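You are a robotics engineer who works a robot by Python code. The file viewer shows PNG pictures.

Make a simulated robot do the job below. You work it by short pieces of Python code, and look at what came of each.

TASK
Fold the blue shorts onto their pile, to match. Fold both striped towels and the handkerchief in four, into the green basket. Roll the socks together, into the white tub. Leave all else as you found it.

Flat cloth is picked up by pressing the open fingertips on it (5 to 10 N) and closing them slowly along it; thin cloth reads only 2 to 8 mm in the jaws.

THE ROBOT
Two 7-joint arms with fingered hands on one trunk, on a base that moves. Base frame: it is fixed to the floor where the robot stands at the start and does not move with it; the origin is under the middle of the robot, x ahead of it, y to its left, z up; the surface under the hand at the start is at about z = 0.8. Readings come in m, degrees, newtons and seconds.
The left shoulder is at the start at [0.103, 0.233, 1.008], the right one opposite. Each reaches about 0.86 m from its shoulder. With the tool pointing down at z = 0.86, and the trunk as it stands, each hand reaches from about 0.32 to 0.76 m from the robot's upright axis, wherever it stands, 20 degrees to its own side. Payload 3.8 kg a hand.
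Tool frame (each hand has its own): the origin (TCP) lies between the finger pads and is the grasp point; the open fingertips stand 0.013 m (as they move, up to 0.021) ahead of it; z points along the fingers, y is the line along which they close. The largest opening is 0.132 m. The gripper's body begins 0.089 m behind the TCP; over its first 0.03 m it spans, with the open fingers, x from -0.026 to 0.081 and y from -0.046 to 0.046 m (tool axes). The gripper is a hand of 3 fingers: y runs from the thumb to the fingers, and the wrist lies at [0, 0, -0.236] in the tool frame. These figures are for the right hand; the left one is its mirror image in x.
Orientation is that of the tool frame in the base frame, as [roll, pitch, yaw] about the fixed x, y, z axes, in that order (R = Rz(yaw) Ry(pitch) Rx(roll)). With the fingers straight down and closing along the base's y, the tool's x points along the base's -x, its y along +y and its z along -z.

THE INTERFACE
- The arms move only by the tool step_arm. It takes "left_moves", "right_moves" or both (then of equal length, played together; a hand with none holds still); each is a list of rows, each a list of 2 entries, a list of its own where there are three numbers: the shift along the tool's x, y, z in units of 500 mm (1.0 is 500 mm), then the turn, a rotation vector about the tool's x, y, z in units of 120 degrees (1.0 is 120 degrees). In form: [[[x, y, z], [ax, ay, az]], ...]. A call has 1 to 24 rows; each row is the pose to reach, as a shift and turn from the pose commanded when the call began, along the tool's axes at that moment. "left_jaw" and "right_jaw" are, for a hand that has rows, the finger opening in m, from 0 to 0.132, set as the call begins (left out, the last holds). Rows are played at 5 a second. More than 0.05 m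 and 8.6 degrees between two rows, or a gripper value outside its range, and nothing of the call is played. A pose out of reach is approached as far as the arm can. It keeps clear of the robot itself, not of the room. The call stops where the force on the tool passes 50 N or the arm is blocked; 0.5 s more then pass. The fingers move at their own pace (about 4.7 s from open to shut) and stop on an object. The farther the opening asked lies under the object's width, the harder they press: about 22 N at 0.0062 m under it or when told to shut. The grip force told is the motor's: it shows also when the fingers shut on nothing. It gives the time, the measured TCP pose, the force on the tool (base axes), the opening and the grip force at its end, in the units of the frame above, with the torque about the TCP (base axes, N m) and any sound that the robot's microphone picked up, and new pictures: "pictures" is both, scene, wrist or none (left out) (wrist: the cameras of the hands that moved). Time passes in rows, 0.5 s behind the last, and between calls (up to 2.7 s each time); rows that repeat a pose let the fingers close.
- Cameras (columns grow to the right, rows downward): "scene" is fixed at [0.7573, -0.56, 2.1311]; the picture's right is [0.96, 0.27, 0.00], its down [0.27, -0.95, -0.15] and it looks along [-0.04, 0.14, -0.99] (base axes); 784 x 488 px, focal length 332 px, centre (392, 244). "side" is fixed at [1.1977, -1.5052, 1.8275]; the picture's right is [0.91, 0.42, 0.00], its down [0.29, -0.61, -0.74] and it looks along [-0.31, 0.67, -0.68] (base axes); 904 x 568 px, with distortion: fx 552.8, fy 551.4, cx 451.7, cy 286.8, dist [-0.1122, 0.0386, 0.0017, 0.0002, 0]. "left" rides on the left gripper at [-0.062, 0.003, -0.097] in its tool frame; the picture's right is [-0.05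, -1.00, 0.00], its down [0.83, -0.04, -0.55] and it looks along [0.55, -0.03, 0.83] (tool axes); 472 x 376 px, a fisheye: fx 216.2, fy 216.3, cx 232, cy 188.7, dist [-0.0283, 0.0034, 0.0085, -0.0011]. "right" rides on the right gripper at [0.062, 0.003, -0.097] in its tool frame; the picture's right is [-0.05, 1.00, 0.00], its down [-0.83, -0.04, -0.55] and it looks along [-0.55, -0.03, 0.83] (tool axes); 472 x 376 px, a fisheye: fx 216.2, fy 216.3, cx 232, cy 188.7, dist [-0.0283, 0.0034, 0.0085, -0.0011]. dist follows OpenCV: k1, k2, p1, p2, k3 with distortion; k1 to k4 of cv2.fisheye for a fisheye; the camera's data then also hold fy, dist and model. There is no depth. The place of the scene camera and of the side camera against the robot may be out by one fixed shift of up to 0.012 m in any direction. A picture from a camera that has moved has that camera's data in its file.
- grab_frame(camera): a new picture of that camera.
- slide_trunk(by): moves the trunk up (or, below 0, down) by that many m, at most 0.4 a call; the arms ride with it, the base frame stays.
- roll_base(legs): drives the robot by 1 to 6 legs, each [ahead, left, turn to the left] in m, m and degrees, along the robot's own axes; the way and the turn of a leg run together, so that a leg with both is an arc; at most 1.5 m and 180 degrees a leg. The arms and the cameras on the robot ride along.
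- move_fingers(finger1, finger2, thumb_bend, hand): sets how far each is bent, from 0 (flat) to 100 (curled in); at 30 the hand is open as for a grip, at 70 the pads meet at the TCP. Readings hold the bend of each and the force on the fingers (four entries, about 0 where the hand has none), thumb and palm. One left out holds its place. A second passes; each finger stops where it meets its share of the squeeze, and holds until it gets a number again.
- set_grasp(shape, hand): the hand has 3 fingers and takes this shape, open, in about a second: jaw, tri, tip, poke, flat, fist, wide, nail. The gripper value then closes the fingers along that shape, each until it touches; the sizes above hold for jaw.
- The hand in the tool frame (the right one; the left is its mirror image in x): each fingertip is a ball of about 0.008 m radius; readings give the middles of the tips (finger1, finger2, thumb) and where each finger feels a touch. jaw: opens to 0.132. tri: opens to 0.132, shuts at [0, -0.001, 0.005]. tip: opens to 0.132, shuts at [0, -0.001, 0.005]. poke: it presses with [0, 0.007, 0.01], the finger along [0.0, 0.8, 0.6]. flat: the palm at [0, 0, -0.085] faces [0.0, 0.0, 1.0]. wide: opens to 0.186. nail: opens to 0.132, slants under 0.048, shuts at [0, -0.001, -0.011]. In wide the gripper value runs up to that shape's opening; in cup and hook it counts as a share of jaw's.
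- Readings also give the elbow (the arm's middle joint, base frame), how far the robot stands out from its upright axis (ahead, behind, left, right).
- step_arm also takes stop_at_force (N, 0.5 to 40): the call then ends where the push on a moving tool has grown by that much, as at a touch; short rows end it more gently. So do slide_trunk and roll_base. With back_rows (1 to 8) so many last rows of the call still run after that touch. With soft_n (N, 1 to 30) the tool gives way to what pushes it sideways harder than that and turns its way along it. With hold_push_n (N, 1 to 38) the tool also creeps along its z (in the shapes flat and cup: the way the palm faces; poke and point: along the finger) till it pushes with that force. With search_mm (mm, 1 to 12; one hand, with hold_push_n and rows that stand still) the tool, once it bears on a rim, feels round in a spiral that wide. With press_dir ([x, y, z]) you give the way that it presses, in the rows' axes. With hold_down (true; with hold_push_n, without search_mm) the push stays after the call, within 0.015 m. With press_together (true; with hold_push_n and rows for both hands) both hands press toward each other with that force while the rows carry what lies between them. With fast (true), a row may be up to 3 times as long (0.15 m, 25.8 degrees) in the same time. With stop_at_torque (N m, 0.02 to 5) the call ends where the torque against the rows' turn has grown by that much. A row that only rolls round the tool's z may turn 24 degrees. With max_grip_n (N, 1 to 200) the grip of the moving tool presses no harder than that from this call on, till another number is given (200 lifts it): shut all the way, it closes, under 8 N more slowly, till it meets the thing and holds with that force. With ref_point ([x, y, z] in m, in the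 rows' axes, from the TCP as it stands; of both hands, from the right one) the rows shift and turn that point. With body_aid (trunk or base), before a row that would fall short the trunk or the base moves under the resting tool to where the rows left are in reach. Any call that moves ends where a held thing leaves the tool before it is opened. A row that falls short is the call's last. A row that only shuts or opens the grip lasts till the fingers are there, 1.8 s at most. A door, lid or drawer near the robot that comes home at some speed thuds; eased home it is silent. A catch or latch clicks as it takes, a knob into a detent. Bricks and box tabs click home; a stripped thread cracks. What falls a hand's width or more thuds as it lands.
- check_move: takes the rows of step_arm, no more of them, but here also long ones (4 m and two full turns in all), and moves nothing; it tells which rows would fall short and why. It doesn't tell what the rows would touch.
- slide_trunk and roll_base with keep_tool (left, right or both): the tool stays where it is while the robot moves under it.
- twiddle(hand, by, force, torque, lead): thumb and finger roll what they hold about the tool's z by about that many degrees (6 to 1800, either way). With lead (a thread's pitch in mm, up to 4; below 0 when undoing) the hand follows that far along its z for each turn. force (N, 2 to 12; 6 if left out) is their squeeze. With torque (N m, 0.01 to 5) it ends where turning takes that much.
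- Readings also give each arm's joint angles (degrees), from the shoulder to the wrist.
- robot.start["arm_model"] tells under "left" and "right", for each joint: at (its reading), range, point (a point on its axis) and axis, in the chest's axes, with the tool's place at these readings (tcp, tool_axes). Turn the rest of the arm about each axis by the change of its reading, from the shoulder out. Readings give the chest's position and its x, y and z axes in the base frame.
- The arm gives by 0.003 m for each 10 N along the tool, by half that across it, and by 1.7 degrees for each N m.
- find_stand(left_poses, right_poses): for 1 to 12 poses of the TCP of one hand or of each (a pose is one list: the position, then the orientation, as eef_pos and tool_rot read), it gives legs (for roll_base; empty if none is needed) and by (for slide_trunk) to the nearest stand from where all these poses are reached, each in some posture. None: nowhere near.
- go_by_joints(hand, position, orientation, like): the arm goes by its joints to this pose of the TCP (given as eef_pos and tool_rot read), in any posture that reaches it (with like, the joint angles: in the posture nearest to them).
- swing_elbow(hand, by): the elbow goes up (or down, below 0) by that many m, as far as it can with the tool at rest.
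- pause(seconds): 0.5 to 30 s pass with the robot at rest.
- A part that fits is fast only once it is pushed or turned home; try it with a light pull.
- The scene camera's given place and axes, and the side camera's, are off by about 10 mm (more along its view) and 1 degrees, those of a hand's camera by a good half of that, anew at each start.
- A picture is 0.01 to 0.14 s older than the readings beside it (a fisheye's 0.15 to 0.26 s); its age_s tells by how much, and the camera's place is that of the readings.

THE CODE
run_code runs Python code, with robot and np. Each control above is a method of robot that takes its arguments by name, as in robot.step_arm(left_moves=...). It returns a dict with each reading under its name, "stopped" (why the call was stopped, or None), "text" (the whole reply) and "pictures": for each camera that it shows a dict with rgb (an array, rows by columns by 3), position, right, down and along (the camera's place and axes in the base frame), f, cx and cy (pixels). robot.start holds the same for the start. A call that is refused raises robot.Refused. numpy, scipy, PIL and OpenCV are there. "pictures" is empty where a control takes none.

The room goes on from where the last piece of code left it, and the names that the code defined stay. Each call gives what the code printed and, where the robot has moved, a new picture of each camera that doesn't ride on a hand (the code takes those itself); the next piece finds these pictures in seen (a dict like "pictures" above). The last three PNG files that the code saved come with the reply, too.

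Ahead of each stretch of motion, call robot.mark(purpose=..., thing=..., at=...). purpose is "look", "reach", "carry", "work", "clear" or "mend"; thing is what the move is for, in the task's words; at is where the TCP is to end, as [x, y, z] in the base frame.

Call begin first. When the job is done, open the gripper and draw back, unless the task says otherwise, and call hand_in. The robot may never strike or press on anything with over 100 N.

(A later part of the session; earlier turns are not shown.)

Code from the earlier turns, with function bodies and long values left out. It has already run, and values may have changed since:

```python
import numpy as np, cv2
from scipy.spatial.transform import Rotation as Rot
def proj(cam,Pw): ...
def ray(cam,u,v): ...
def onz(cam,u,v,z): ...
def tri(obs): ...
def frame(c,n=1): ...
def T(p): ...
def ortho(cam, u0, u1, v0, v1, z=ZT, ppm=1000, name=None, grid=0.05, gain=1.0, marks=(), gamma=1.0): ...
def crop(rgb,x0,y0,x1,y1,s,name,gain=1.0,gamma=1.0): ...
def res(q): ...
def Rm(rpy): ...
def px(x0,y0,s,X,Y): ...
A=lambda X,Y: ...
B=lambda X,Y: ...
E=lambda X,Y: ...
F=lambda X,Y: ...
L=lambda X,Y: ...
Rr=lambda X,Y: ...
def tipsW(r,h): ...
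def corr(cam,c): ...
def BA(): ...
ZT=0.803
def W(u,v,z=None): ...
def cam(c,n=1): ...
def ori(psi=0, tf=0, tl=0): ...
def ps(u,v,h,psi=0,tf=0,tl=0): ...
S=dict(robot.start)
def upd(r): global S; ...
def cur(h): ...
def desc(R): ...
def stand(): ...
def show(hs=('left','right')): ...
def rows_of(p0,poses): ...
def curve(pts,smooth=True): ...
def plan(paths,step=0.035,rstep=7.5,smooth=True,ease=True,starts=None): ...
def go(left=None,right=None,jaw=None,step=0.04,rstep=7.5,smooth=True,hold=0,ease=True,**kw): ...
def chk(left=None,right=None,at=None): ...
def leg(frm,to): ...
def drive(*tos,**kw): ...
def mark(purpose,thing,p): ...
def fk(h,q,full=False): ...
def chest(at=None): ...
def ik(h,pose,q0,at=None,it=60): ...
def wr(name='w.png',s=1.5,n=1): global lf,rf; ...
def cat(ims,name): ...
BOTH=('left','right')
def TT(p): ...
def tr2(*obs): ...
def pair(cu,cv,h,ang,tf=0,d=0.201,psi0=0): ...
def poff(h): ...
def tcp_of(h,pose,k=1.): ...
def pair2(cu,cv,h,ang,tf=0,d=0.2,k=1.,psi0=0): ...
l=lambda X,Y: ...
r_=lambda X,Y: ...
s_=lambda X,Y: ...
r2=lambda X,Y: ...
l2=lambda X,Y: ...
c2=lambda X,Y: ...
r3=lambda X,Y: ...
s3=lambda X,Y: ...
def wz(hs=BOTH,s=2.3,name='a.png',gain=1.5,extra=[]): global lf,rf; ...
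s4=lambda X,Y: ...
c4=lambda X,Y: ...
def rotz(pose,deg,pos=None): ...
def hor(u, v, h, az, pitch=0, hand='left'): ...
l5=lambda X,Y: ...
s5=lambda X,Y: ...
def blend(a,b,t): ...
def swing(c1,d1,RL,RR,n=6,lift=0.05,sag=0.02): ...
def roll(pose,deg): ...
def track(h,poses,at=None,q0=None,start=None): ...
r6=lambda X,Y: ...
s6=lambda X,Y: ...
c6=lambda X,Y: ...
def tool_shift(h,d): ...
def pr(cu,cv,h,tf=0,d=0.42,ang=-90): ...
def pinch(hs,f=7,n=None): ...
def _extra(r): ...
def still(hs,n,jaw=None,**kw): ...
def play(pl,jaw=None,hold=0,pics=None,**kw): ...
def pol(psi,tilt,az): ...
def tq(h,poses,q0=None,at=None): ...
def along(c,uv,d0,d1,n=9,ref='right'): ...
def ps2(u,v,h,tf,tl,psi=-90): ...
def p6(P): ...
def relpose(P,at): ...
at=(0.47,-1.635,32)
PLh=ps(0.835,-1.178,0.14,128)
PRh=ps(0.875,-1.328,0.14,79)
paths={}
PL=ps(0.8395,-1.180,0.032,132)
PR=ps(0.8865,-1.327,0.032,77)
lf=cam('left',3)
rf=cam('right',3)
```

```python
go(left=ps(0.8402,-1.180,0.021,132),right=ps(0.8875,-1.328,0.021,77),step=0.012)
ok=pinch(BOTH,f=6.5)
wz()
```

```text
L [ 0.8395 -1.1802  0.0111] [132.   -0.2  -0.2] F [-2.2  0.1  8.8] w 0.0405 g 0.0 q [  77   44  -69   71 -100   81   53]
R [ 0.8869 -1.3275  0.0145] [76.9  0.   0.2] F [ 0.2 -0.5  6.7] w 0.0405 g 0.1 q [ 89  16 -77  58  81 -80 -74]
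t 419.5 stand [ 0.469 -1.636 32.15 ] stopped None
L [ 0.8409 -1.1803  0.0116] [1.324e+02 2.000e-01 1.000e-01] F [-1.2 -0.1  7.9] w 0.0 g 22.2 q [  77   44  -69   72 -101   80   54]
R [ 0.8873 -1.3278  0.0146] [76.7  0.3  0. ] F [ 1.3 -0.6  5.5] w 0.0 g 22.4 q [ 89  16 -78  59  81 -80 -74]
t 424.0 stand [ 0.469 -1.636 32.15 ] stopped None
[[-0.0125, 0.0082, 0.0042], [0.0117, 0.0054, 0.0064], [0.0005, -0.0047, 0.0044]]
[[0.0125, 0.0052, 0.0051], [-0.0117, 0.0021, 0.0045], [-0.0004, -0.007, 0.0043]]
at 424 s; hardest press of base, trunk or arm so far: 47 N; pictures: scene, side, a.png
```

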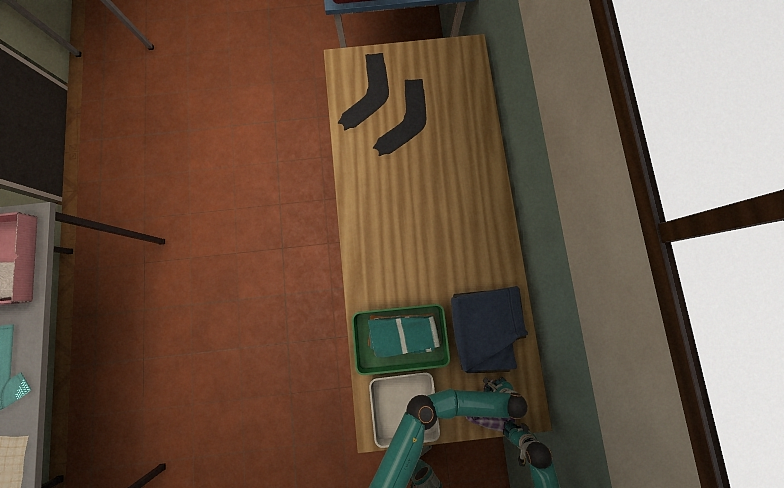

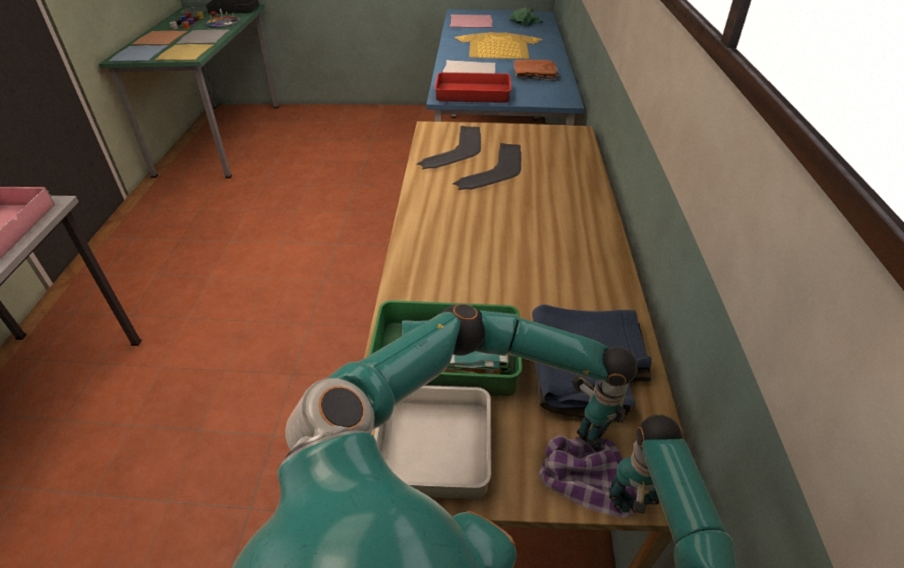

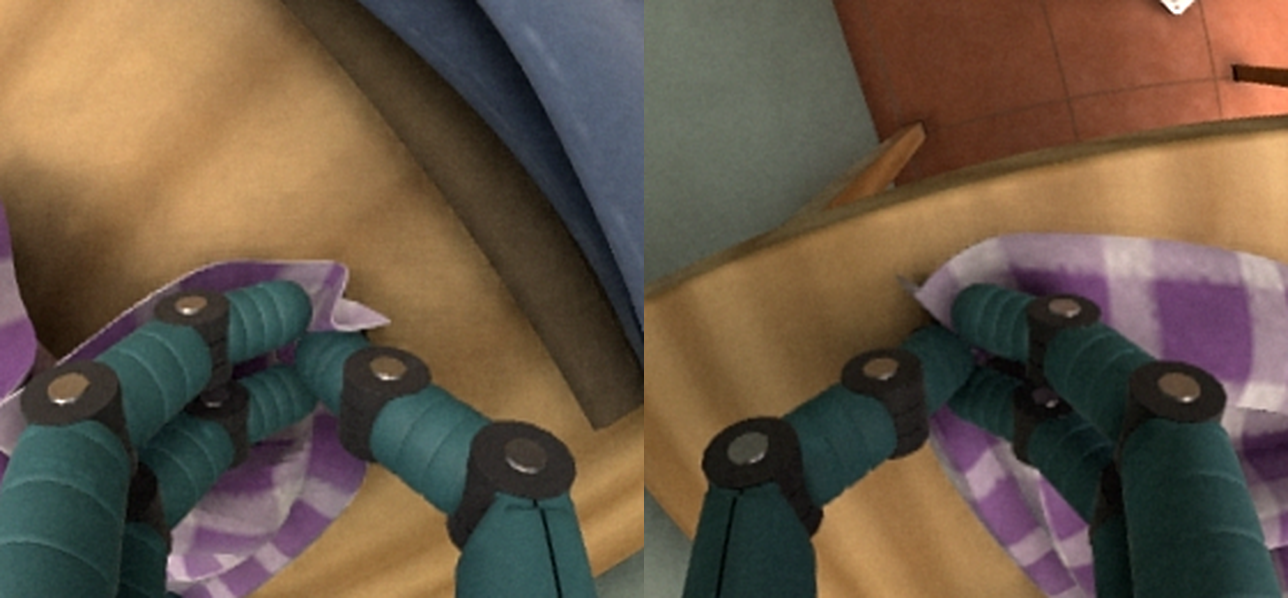

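```python
mark('carry','handkerchief',ps(0.86,-1.33,0.37))
go(left=ps(0.839,-1.180,0.055,128),right=ps(0.884,-1.329,0.055,80),step=0.015)
show();print(S['left_fingertips'],S['right_fingertips'])
wz()
```

```text
L [ 0.8377 -1.1793  0.0512] [128.   -0.    0.2] F [-0.4 -0.  -0.4] w 0.0 g 22.3 q [ 80  46 -68  75 -99  84  51]
R [ 0.8841 -1.3288  0.0517] [80.2  0.   0.1] F [ 0.8 -0.2 -0.2] w 0.0 g 21.9 q [ 91  18 -75  64  83 -83 -75]
t 425.9 stand [ 0.469 -1.636 32.15 ] stopped None
[[-0.0125, 0.0082, 0.0042], [0.0117, 0.0054, 0.0064], [0.0003, -0.0045, 0.0039]] [[0.0125, 0.0052, 0.0051], [-0.0117, 0.0021, 0.0045], [0.0, -0.0061, 0.0038]]
at 426 s; hardest press of base, trunk or arm so far: 47 N; pictures: scene, side, a.png
```

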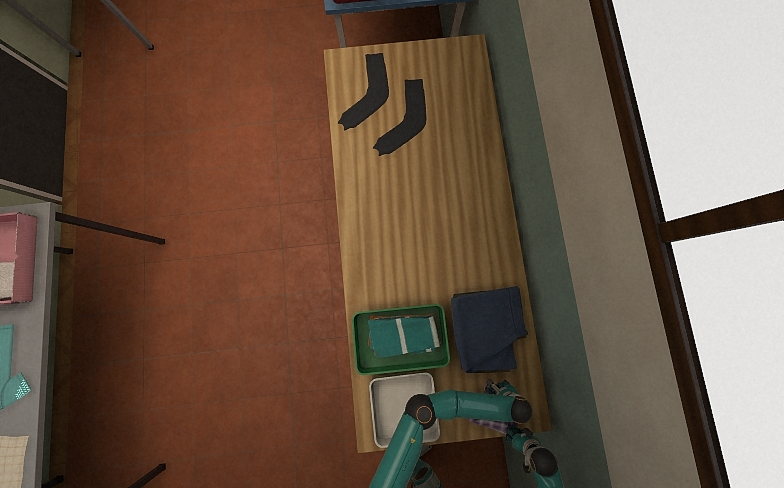

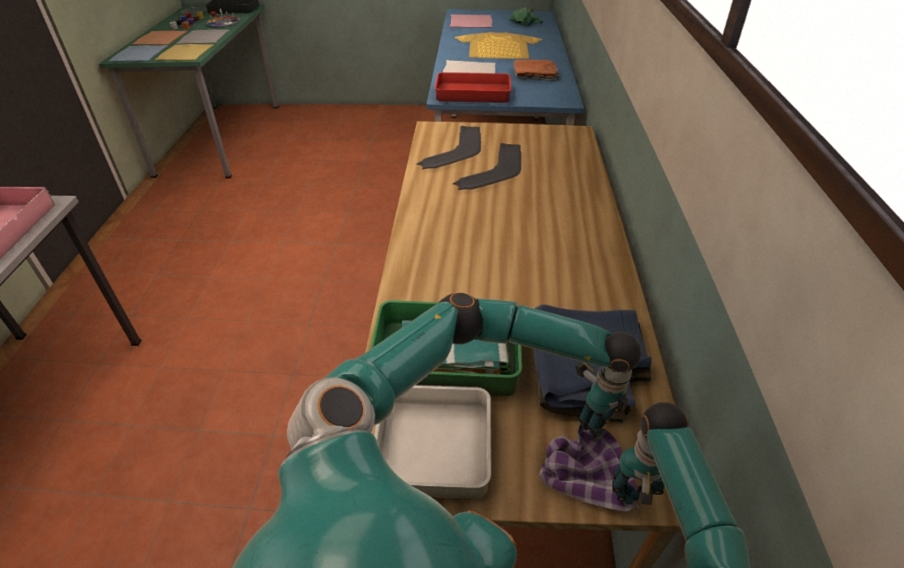

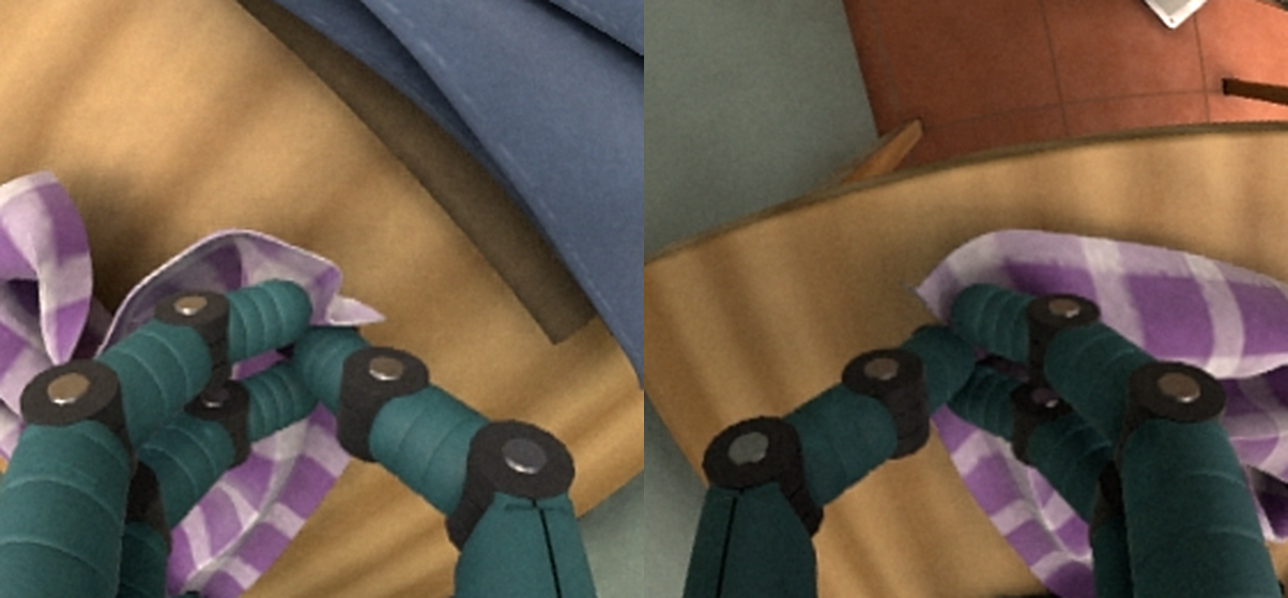

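```python
def rp(a,l,h,psi=90,tf=0,tl=0,at=None):
    s=stand() if at is None else at; t=np.radians(s[2])
    P=ps(s[0]+a*np.cos(t)-l*np.sin(t),s[1]+a*np.sin(t)+l*np.cos(t),h,psi,tf,tl)
    return (P[0],Rot.from_euler('z',t).as_matrix()@P[1])
def relof(h):
    s=stand();d=TT(cur(h)[0]);x=Rot.from_euler('z',-s[2],degrees=True).apply([d[0]-s[0],d[1]-s[1],0]);return np.round([x[0],x[1],d[2]],3)
print(relof('left'),relof('right'))
Lp=[rp(0.53,0.19,0.14,93,3),rp(0.51,0.185,0.26,90,12),rp(0.505,0.18,0.37,90,22)]
Rp=[rp(0.505,0.025,0.14,62,3),rp(0.505,0.0,0.26,80,12),rp(0.505,-0.012,0.37,90,22)]
q1=track('left',Lp);q2=track('right',Rp)
if abs(q1[5])<113 and abs(q2[5])<113:
    mark('carry','handkerchief',Rp[-1])
    go(left=Lp,right=Rp,step=0.025)
    show();print(S['left_fingertips'],S['right_fingertips'])
    sd=cam('side')
    wz(extra=[crop(sd['rgb'],520,250,720,550,2,'a.png',gain=1.3)],s=2)
```

```text
[0.555 0.191 0.051] [0.515 0.04  0.052]
l [ 0.817 -1.193  0.14 ] [125.2   2.5   1.6] [ 85  55 -64  90 -95  91  56] el [ 0.52 -1.12  0.37] OK
l [ 0.803 -1.208  0.26 ] [122.2  10.2   6.4] [ 93  62 -58 101 -92  97  60] el [ 0.49 -1.12  0.42] OK
l [ 0.801 -1.215  0.37 ] [122.2  18.6  11.7] [103  64 -54 103 -91 102  62] el [ 0.49 -1.12  0.47] OK
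r [ 0.884 -1.346  0.14 ] [94.1  2.5  1.6] [ 97  26 -72  76  86 -89 -82] el [ 0.9  -1.65  0.38] OK
r [ 0.897 -1.368  0.26 ] [112.2  10.2   6.4] [107  35 -68  87  88 -95 -96] el [ 0.92 -1.68  0.44] OK
r [ 0.903 -1.378  0.37 ] [122.2  18.6  11.7] [ 116   40  -64   89   88 -100 -106] el [ 0.91 -1.7   0.5 ] OK
L [ 0.8024 -1.2168  0.37  ] [121.8  18.6  11. ] F [ 3.2 -5.9 -0.2] w 0.0 g 22.3 q [103  64 -53 102 -90 102  62]
R [ 0.9021 -1.3759  0.3705] [122.5  18.3  11.9] F [-3.2  5.8 -0.2] w 0.0 g 21.6 q [ 116   39  -63   89   88 -100 -106]
t 429.3 stand [ 0.469 -1.636 32.15 ] stopped None
[[-0.0125, 0.0082, 0.0042], [0.0117, 0.0054, 0.0064], [0.0003, -0.0045, 0.0039]] [[0.0125, 0.0052, 0.0051], [-0.0117, 0.0021, 0.0045], [0.0, -0.0061, 0.0038]]
at 431 s; hardest press of base, trunk or arm so far: 47 N; pictures: scene, side, a.png
```

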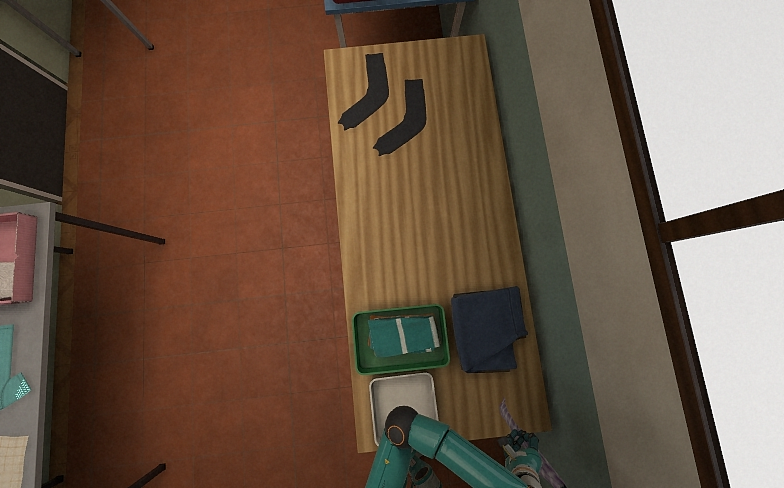

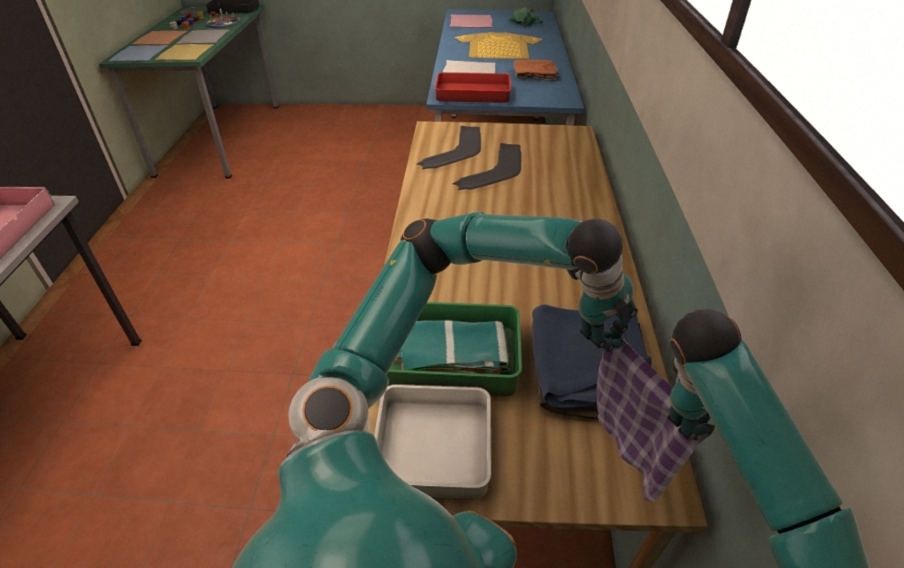

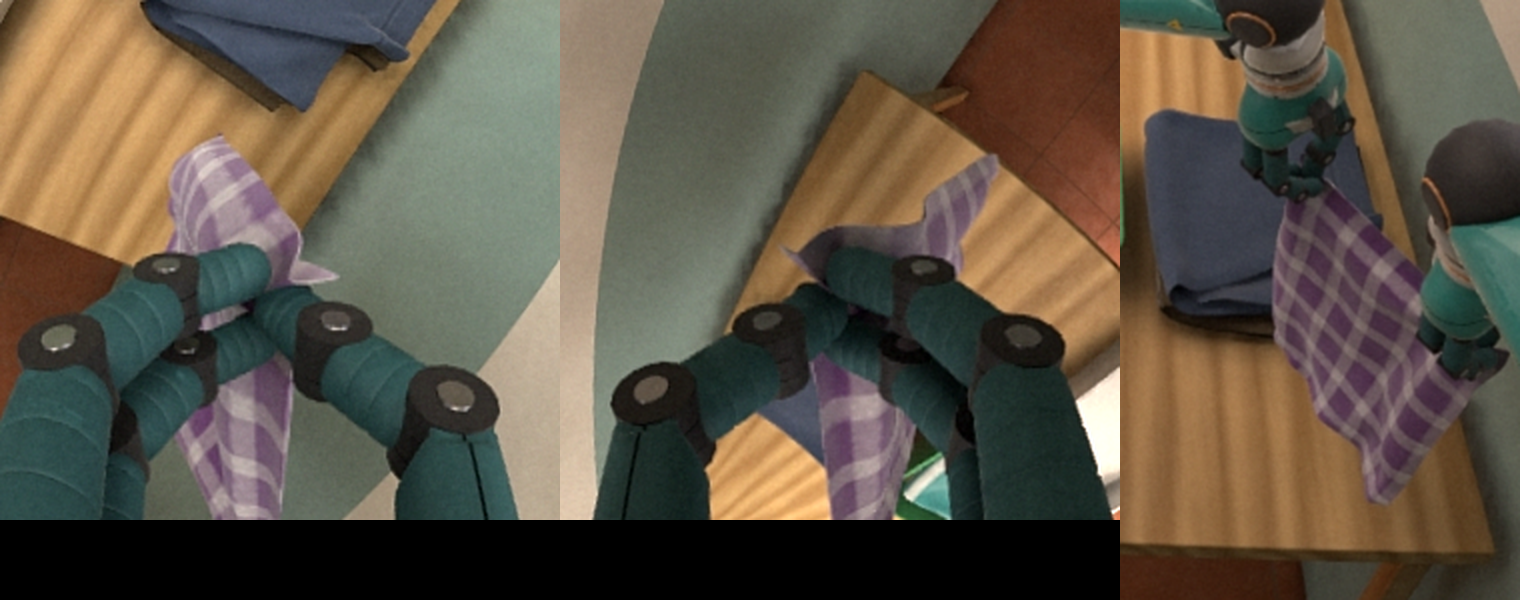

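```python
mark('carry','handkerchief',W(0.62,-0.69,ZT+0.37))
go(left=rp(0.505,0.175,0.37,90,22),right=rp(0.505,-0.007,0.37,90,22),step=0.01)
show()
drive((0.19,-1.72,42),(-0.06,-1.42,18),(0.112,-0.68,0))
show()
sd=cam('side');sc=cam('scene')
wz(extra=[crop(sd['rgb'],420,80,620,330,2,'a.png',gain=1.3)],s=2)
```

```text
L [ 0.8029 -1.2175  0.3702] [122.2  18.7  11.6] F [ 1.2 -3.2 -0.2] w 0.0 g 22.2 q [103  63 -53 103 -91 102  62]
R [ 0.9024 -1.3741  0.371 ] [121.9  18.8  11.4] F [-0.9  2.4 -0.2] w 0.0 g 21.8 q [ 116   39  -64   88   87 -100 -106]
t 431.4 stand [ 0.469 -1.636 32.15 ] stopped None
L [ 0.6191 -0.5036  0.3706] [89.9 22.4  0.3] F [-0.6 -2.7 -0.3] w 0.0 g 22.3 q [103  63 -53 103 -91 102  62]
R [ 0.6195 -0.6888  0.3706] [89.8 22.  -0.3] F [ 0.8  2.5 -0.3] w 0.0 g 22.2 q [ 116   39  -64   88   87 -100 -106]
t 443.1 stand [ 0.11  -0.682 -0.05 ] stopped None
at 444 s; hardest press of base, trunk or arm so far: 47 N; pictures: scene, side, a.png
```

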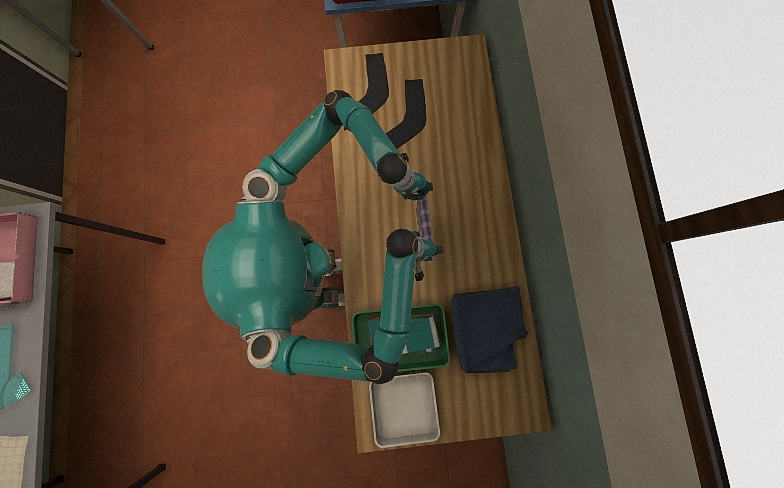

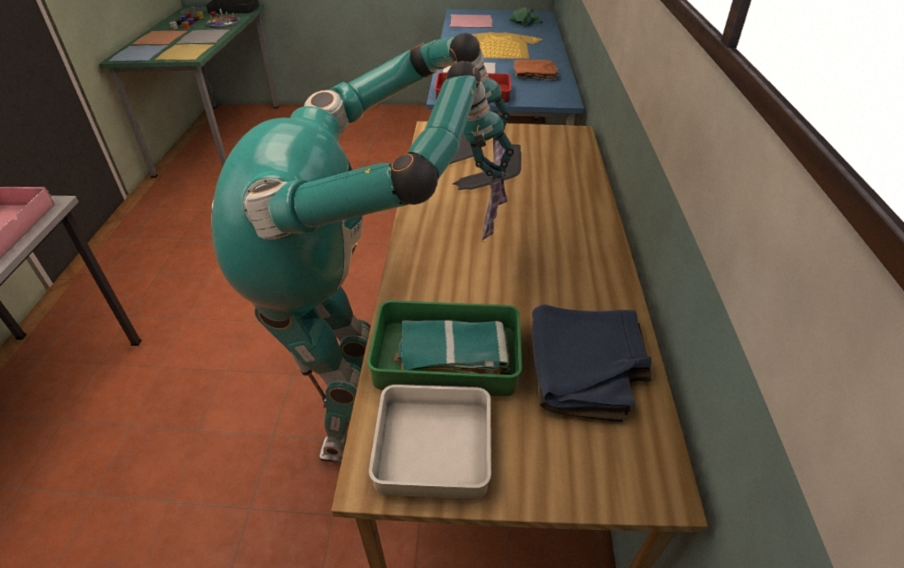

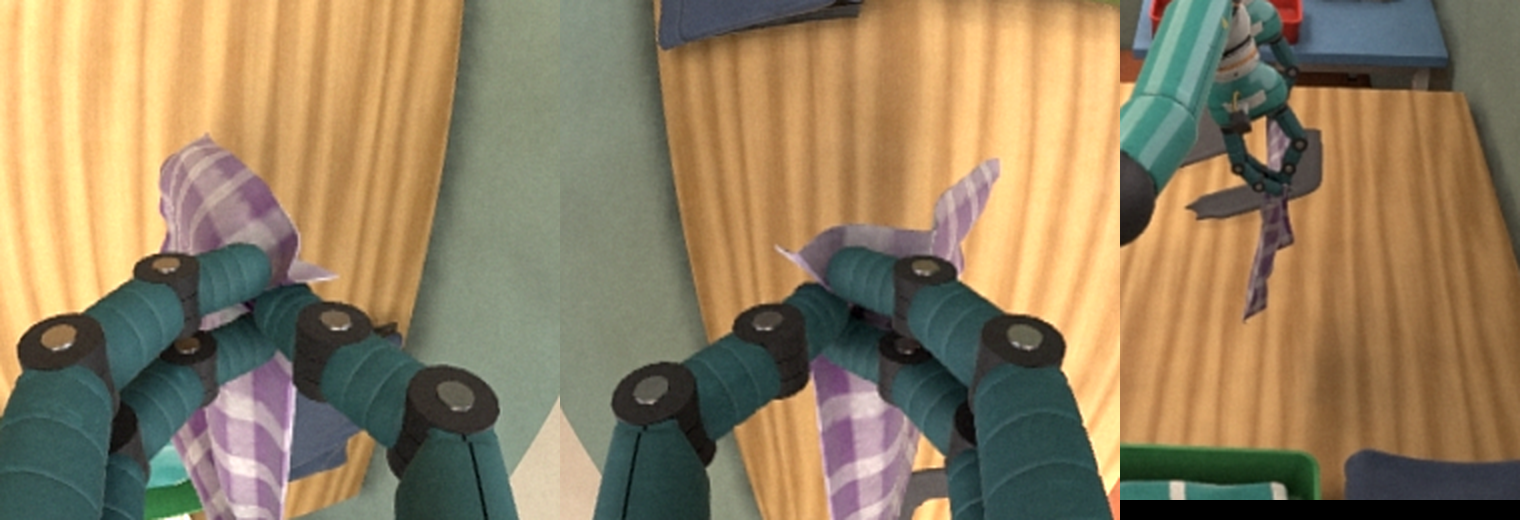

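```python
vl,vr=-0.53,-0.709
path=[(0.675,0.29,22),(0.69,0.235,22),(0.675,0.21,21),(0.62,0.165,19),(0.55,0.128,15),(0.49,0.113,11),(0.445,0.112,6)]
Lp=[ps2(u,vl,h,tf,0,90) for u,h,tf in path];Rp=[ps2(u,vr,h,tf,0,90) for u,h,tf in path]
rest=[(0.49,0.105,-8),(0.545,0.075,-20),(0.585,0.03,-25)]
track('left',Lp[1::2]+Lp[-1:]+[ps2(u,vl,h,tf,0,90) for u,h,tf in rest]);track('right',Rp[1::2]+Rp[-1:]+[ps2(u,vr,h,tf,0,90) for u,h,tf in rest])
r=robot.check_move(left_moves=rows_of(cur('left'),Lp+[ps2(u,vl,h,tf,0,90) for u,h,tf in rest]),right_moves=rows_of(cur('right'),Rp+[ps2(u,vr,h,tf,0,90) for u,h,tf in rest]));print(r['text'])
if r['text'].startswith('every row'):
    mark('work','handkerchief',Rp[-1])
    go(left=Lp,right=Rp,step=0.022)
    show()
    wr()
    sc=cam('scene',2);sd=cam('side',2)
    cat([ortho(sc,0.35,0.75,-0.82,-0.42,ppm=1800,gain=1.3),crop(sd['rgb'],410,190,540,320,5,'o.png',gain=1.3)],'o.png')
```

```text
l [ 0.69  -0.53   0.235] [90. 22.  0.] [  92   54  -61   95 -105   89   60] el [ 0.43 -0.29  0.4 ] OK
l [ 0.62  -0.53   0.165] [90. 19.  0.] [  84   58  -63  111 -108   87   71] el [ 0.42 -0.26  0.37] OK
l [ 0.49  -0.53   0.113] [90. 11.  0.] [  77   61  -65  132 -107   89   87] el [ 0.4  -0.23  0.35] OK
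l [ 0.445 -0.53   0.112] [90.  6. -0.] [  76   61  -65  136 -102   91   91] el [ 0.39 -0.23  0.35] OK
l [ 0.49  -0.53   0.105] [90. -8.  0.] [ 78  57 -65 115 -89  92  74] el [ 0.41 -0.25  0.34] OK
l [ 0.545 -0.53   0.075] [ 90. -20.  -0.] [ 80  47 -68  87 -83  97  57] el [ 0.44 -0.3   0.32] OK
l [ 0.585 -0.53   0.03 ] [ 90. -25.  -0.] [ 80  37 -71  64 -83  99  43] el [ 0.45 -0.35  0.3 ] OK
r [ 0.69  -0.709  0.235] [90. 22.  0.] [ 103   37  -70   84   76  -87 -112] el [ 0.47 -0.97  0.43] OK
r [ 0.62  -0.709  0.165] [90. 19.  0.] [ 96  40 -73 100  73 -86 -99] el [ 0.46 -1.    0.39] OK
r [ 0.49  -0.709  0.113] [90. 11.  0.] [ 90  40 -75 120  74 -89 -81] el [ 0.46 -1.01  0.36] OK
r [ 0.445 -0.709  0.112] [90.  6. -0.] [ 90  39 -74 124  78 -91 -76] el [ 0.46 -1.01  0.35] OK
r [ 0.49  -0.709  0.105] [90. -8.  0.] [ 88  38 -72 104  92 -90 -96] el [ 0.46 -1.    0.35] OK
r [ 0.545 -0.709  0.075] [ 90. -20.  -0.] [  87   30  -73   76   99  -94 -117] el [ 0.47 -0.96  0.33] OK
r [ 0.585 -0.709  0.03 ] [ 90. -25.  -0.] [  87   19  -75   49  100  -97 -134] el [ 0.46 -0.9   0.3 ] OK
every row is in reach
left fingertips at the last pose, as now bent (base frame): [[0.726, -0.271, 0.833], [0.738, -0.292, 0.832], [0.741, -0.278, 0.829]]
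right fingertips at the last pose, as now bent (base frame): [[0.803, -0.458, 0.83], [0.797, -0.435, 0.829], [0.808, -0.443, 0.827]]
L [ 0.4457 -0.531   0.1133] [90.   5.9 -0. ] F [-0.4  0.1 -0.5] w 0.0 g 22.0 q [  76   61  -64  136 -102   91   90]
R [ 0.4451 -0.709   0.112 ] [89.9  5.9  0.2] F [ 0.7 -0.4 -0.2] w 0.0 g 22.4 q [ 89  39 -74 124  78 -90 -77]
t 449.3 stand [ 0.11  -0.682 -0.05 ] stopped None
at 449 s; hardest press of base, trunk or arm so far: 47 N; pictures: scene, side, w.png, o.png
```

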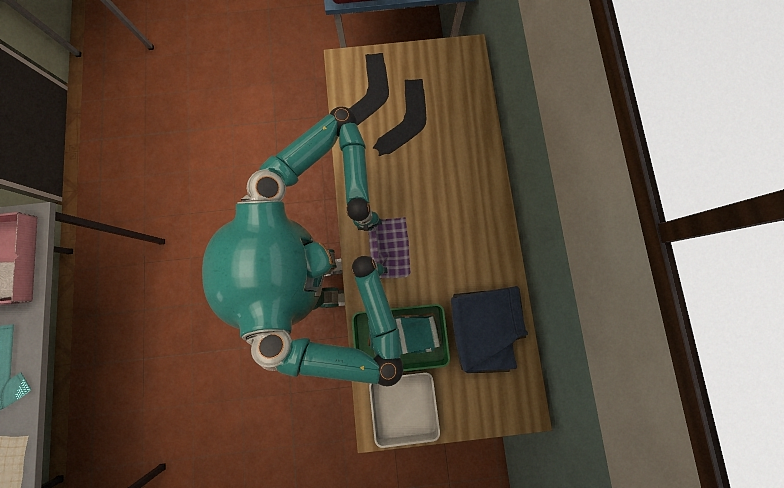

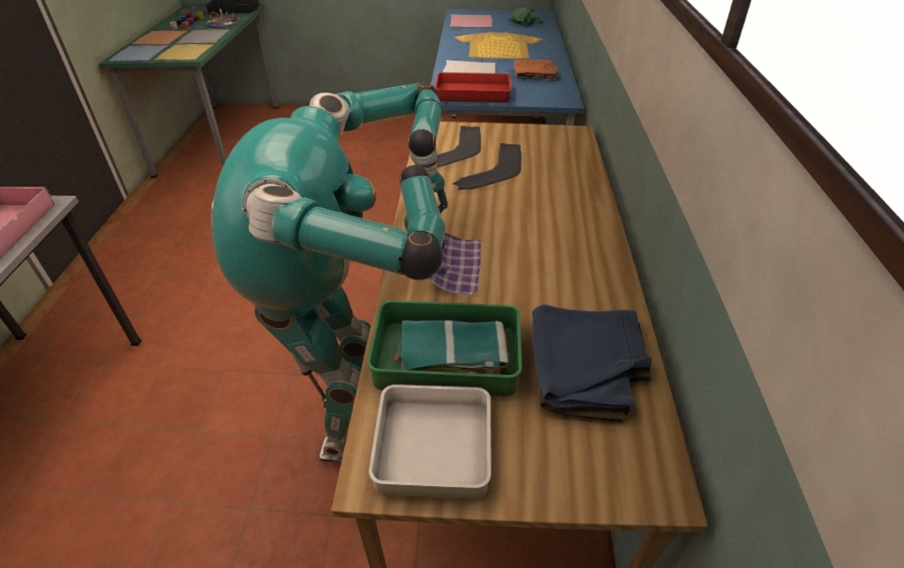

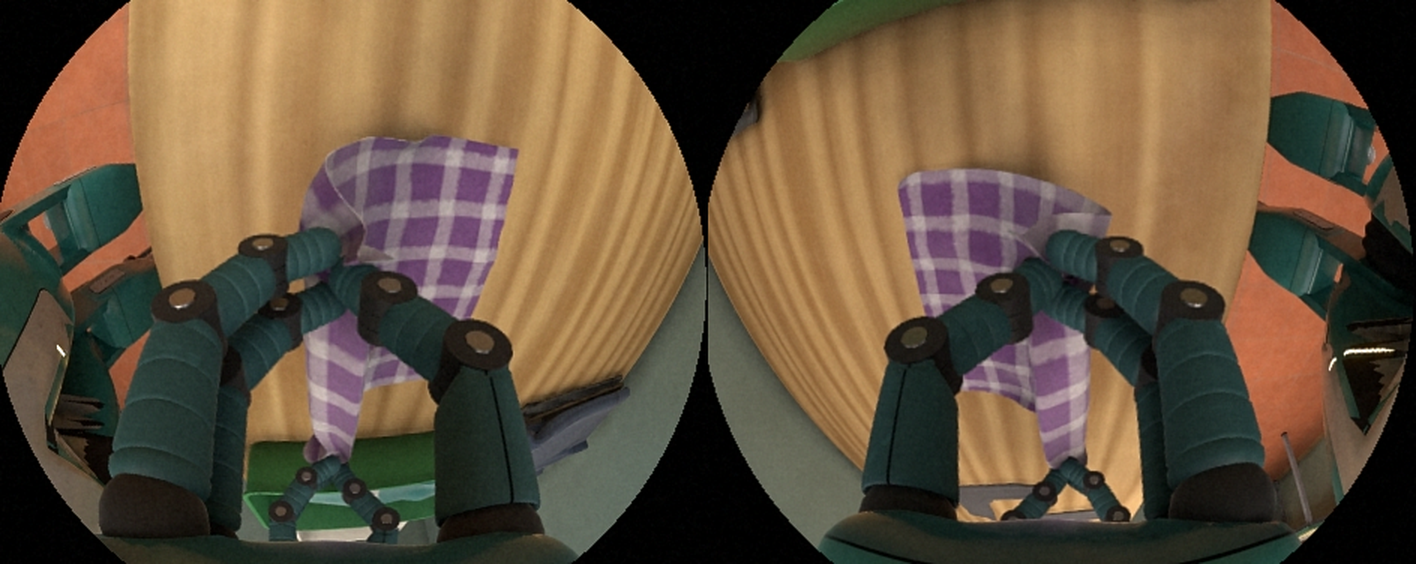

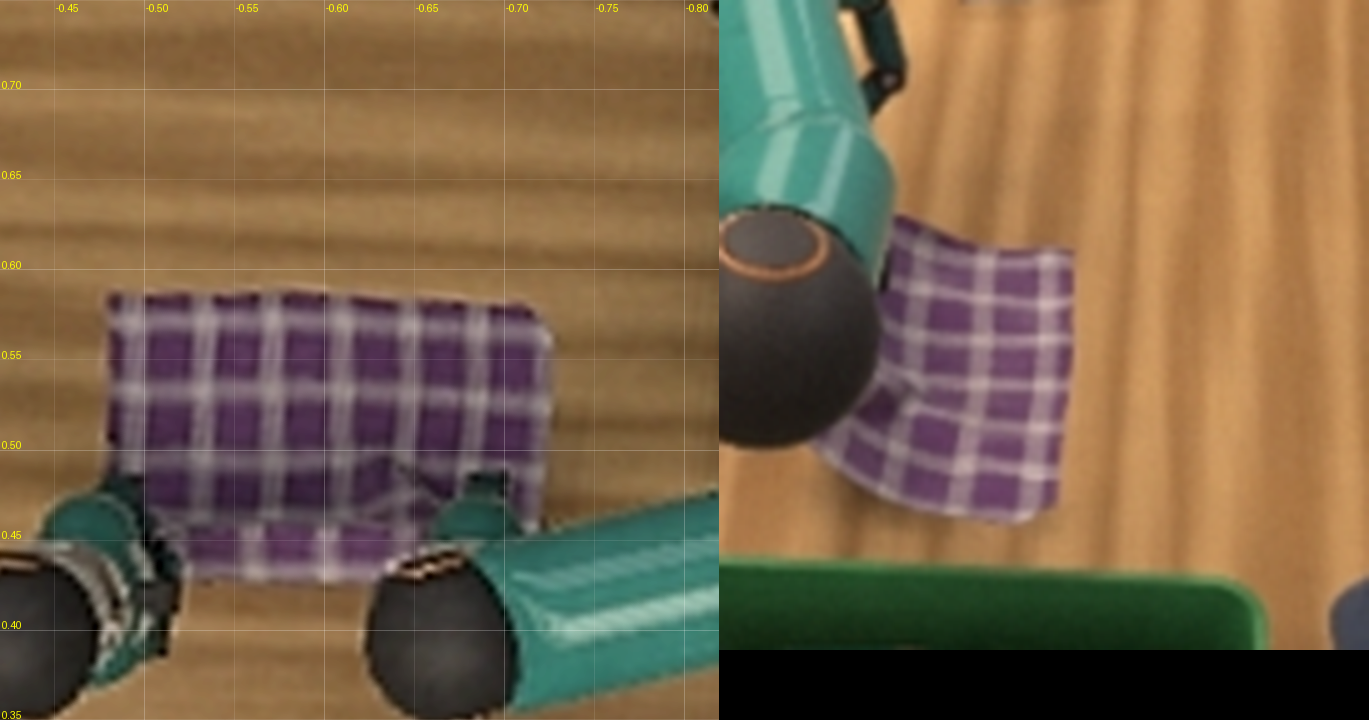

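```python
rest=[(0.47,0.102,-8),(0.51,0.077,-22),(0.538,0.05,-30),(0.549,0.032,-32)]
Lp=[ps2(u+0.002,vl,h,tf,0,90) for u,h,tf in rest];Rp=[ps2(u-0.002,vr,h,tf,0,90) for u,h,tf in rest]
track('right',Rp[-1:])
mark('work','handkerchief',Rp[-1])
go(left=Lp,right=Rp,step=0.018,rstep=6)
show()
wr()
sc=cam('scene',2);sd=cam('side',2)
cat([ortho(sc,0.35,0.75,-0.82,-0.42,ppm=1800,gain=1.3),crop(sd['rgb'],410,190,540,320,5,'o.png',gain=1.3)],'o.png')
```

```text
r [ 0.547 -0.709  0.032] [ 90. -32.   0.] [  85   20  -75   53  104 -100 -130] el [ 0.46 -0.91  0.3 ] OK
L [ 0.5511 -0.5293  0.0321] [ 90.  -31.6  -0.1] F [-0.2 -0.3 -0.4] w 0.0 g 21.3 q [ 78  37 -70  67 -80 103  45]
R [ 0.5461 -0.7098  0.0319] [ 89.7 -31.9  -0.3] F [-0.1  0.4 -0.3] w 0.0 g 21.7 q [  84   20  -73   54  102 -101 -130]
t 451.9 stand [ 0.11  -0.682 -0.05 ] stopped None
at 452 s; hardest press of base, trunk or arm so far: 47 N; pictures: scene, side, w.png, o.png
```

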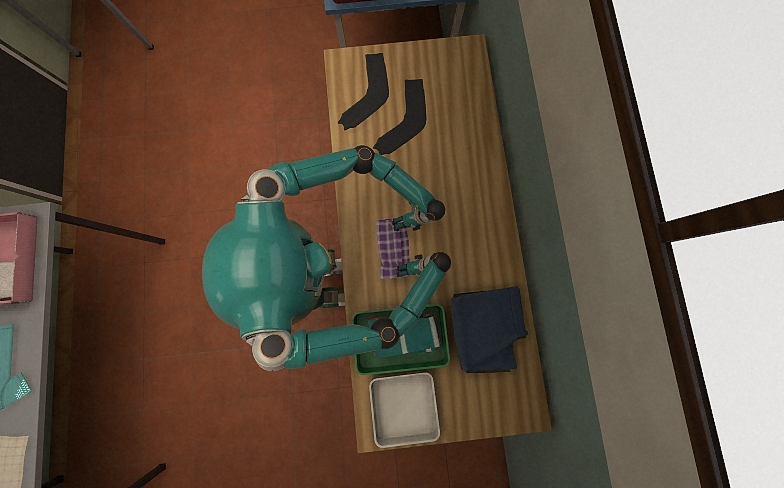

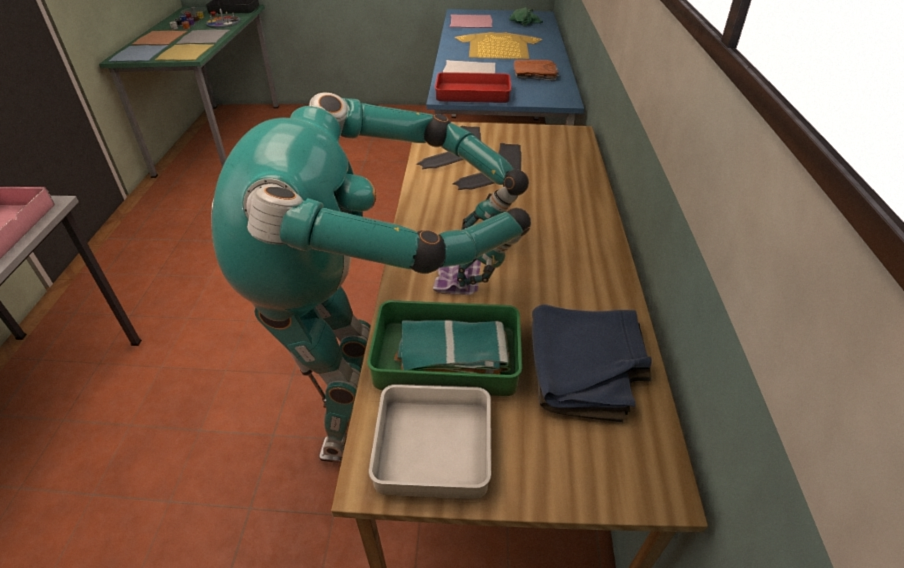

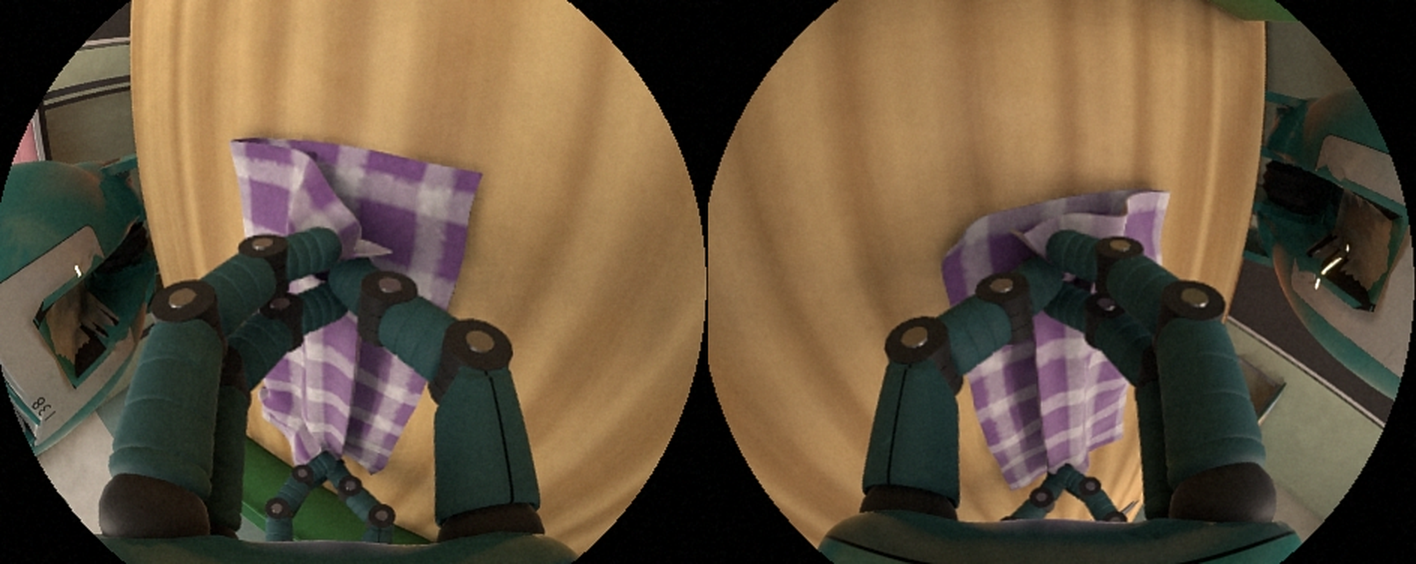

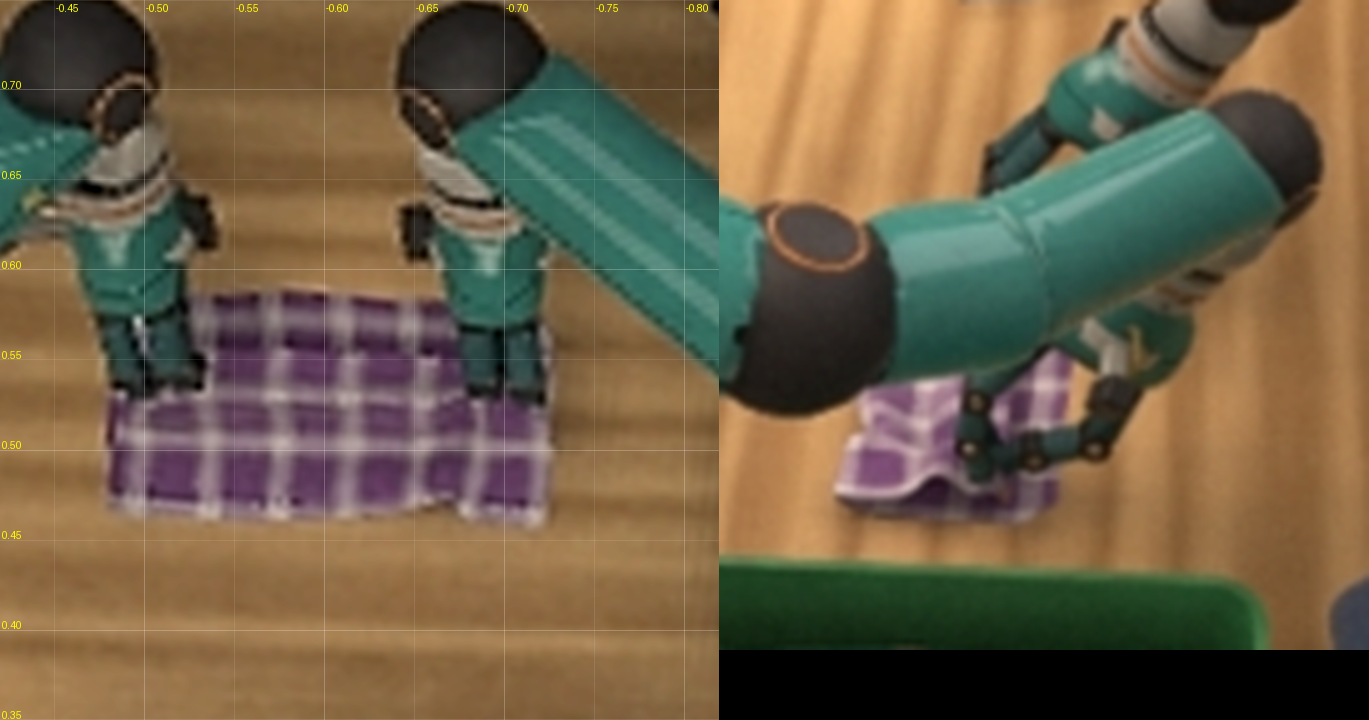

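```python
lf=cam('left',4);rf=cam('right',4);sc=cam('scene',4)
cat([crop(lf['rgb'],150,80,330,330,4,'a.png',gain=1.4),crop(rf['rgb'],140,90,320,340,4,'a.png',gain=1.4)],'a.png')
ortho(sc,0.43,0.62,-0.76,-0.45,z=ZT+0.02,ppm=4000,gain=1.5,name='o.png',grid=0.025);
```

```text
at 452 s; hardest press of base, trunk or arm so far: 47 N; pictures: a.png, o.png
```

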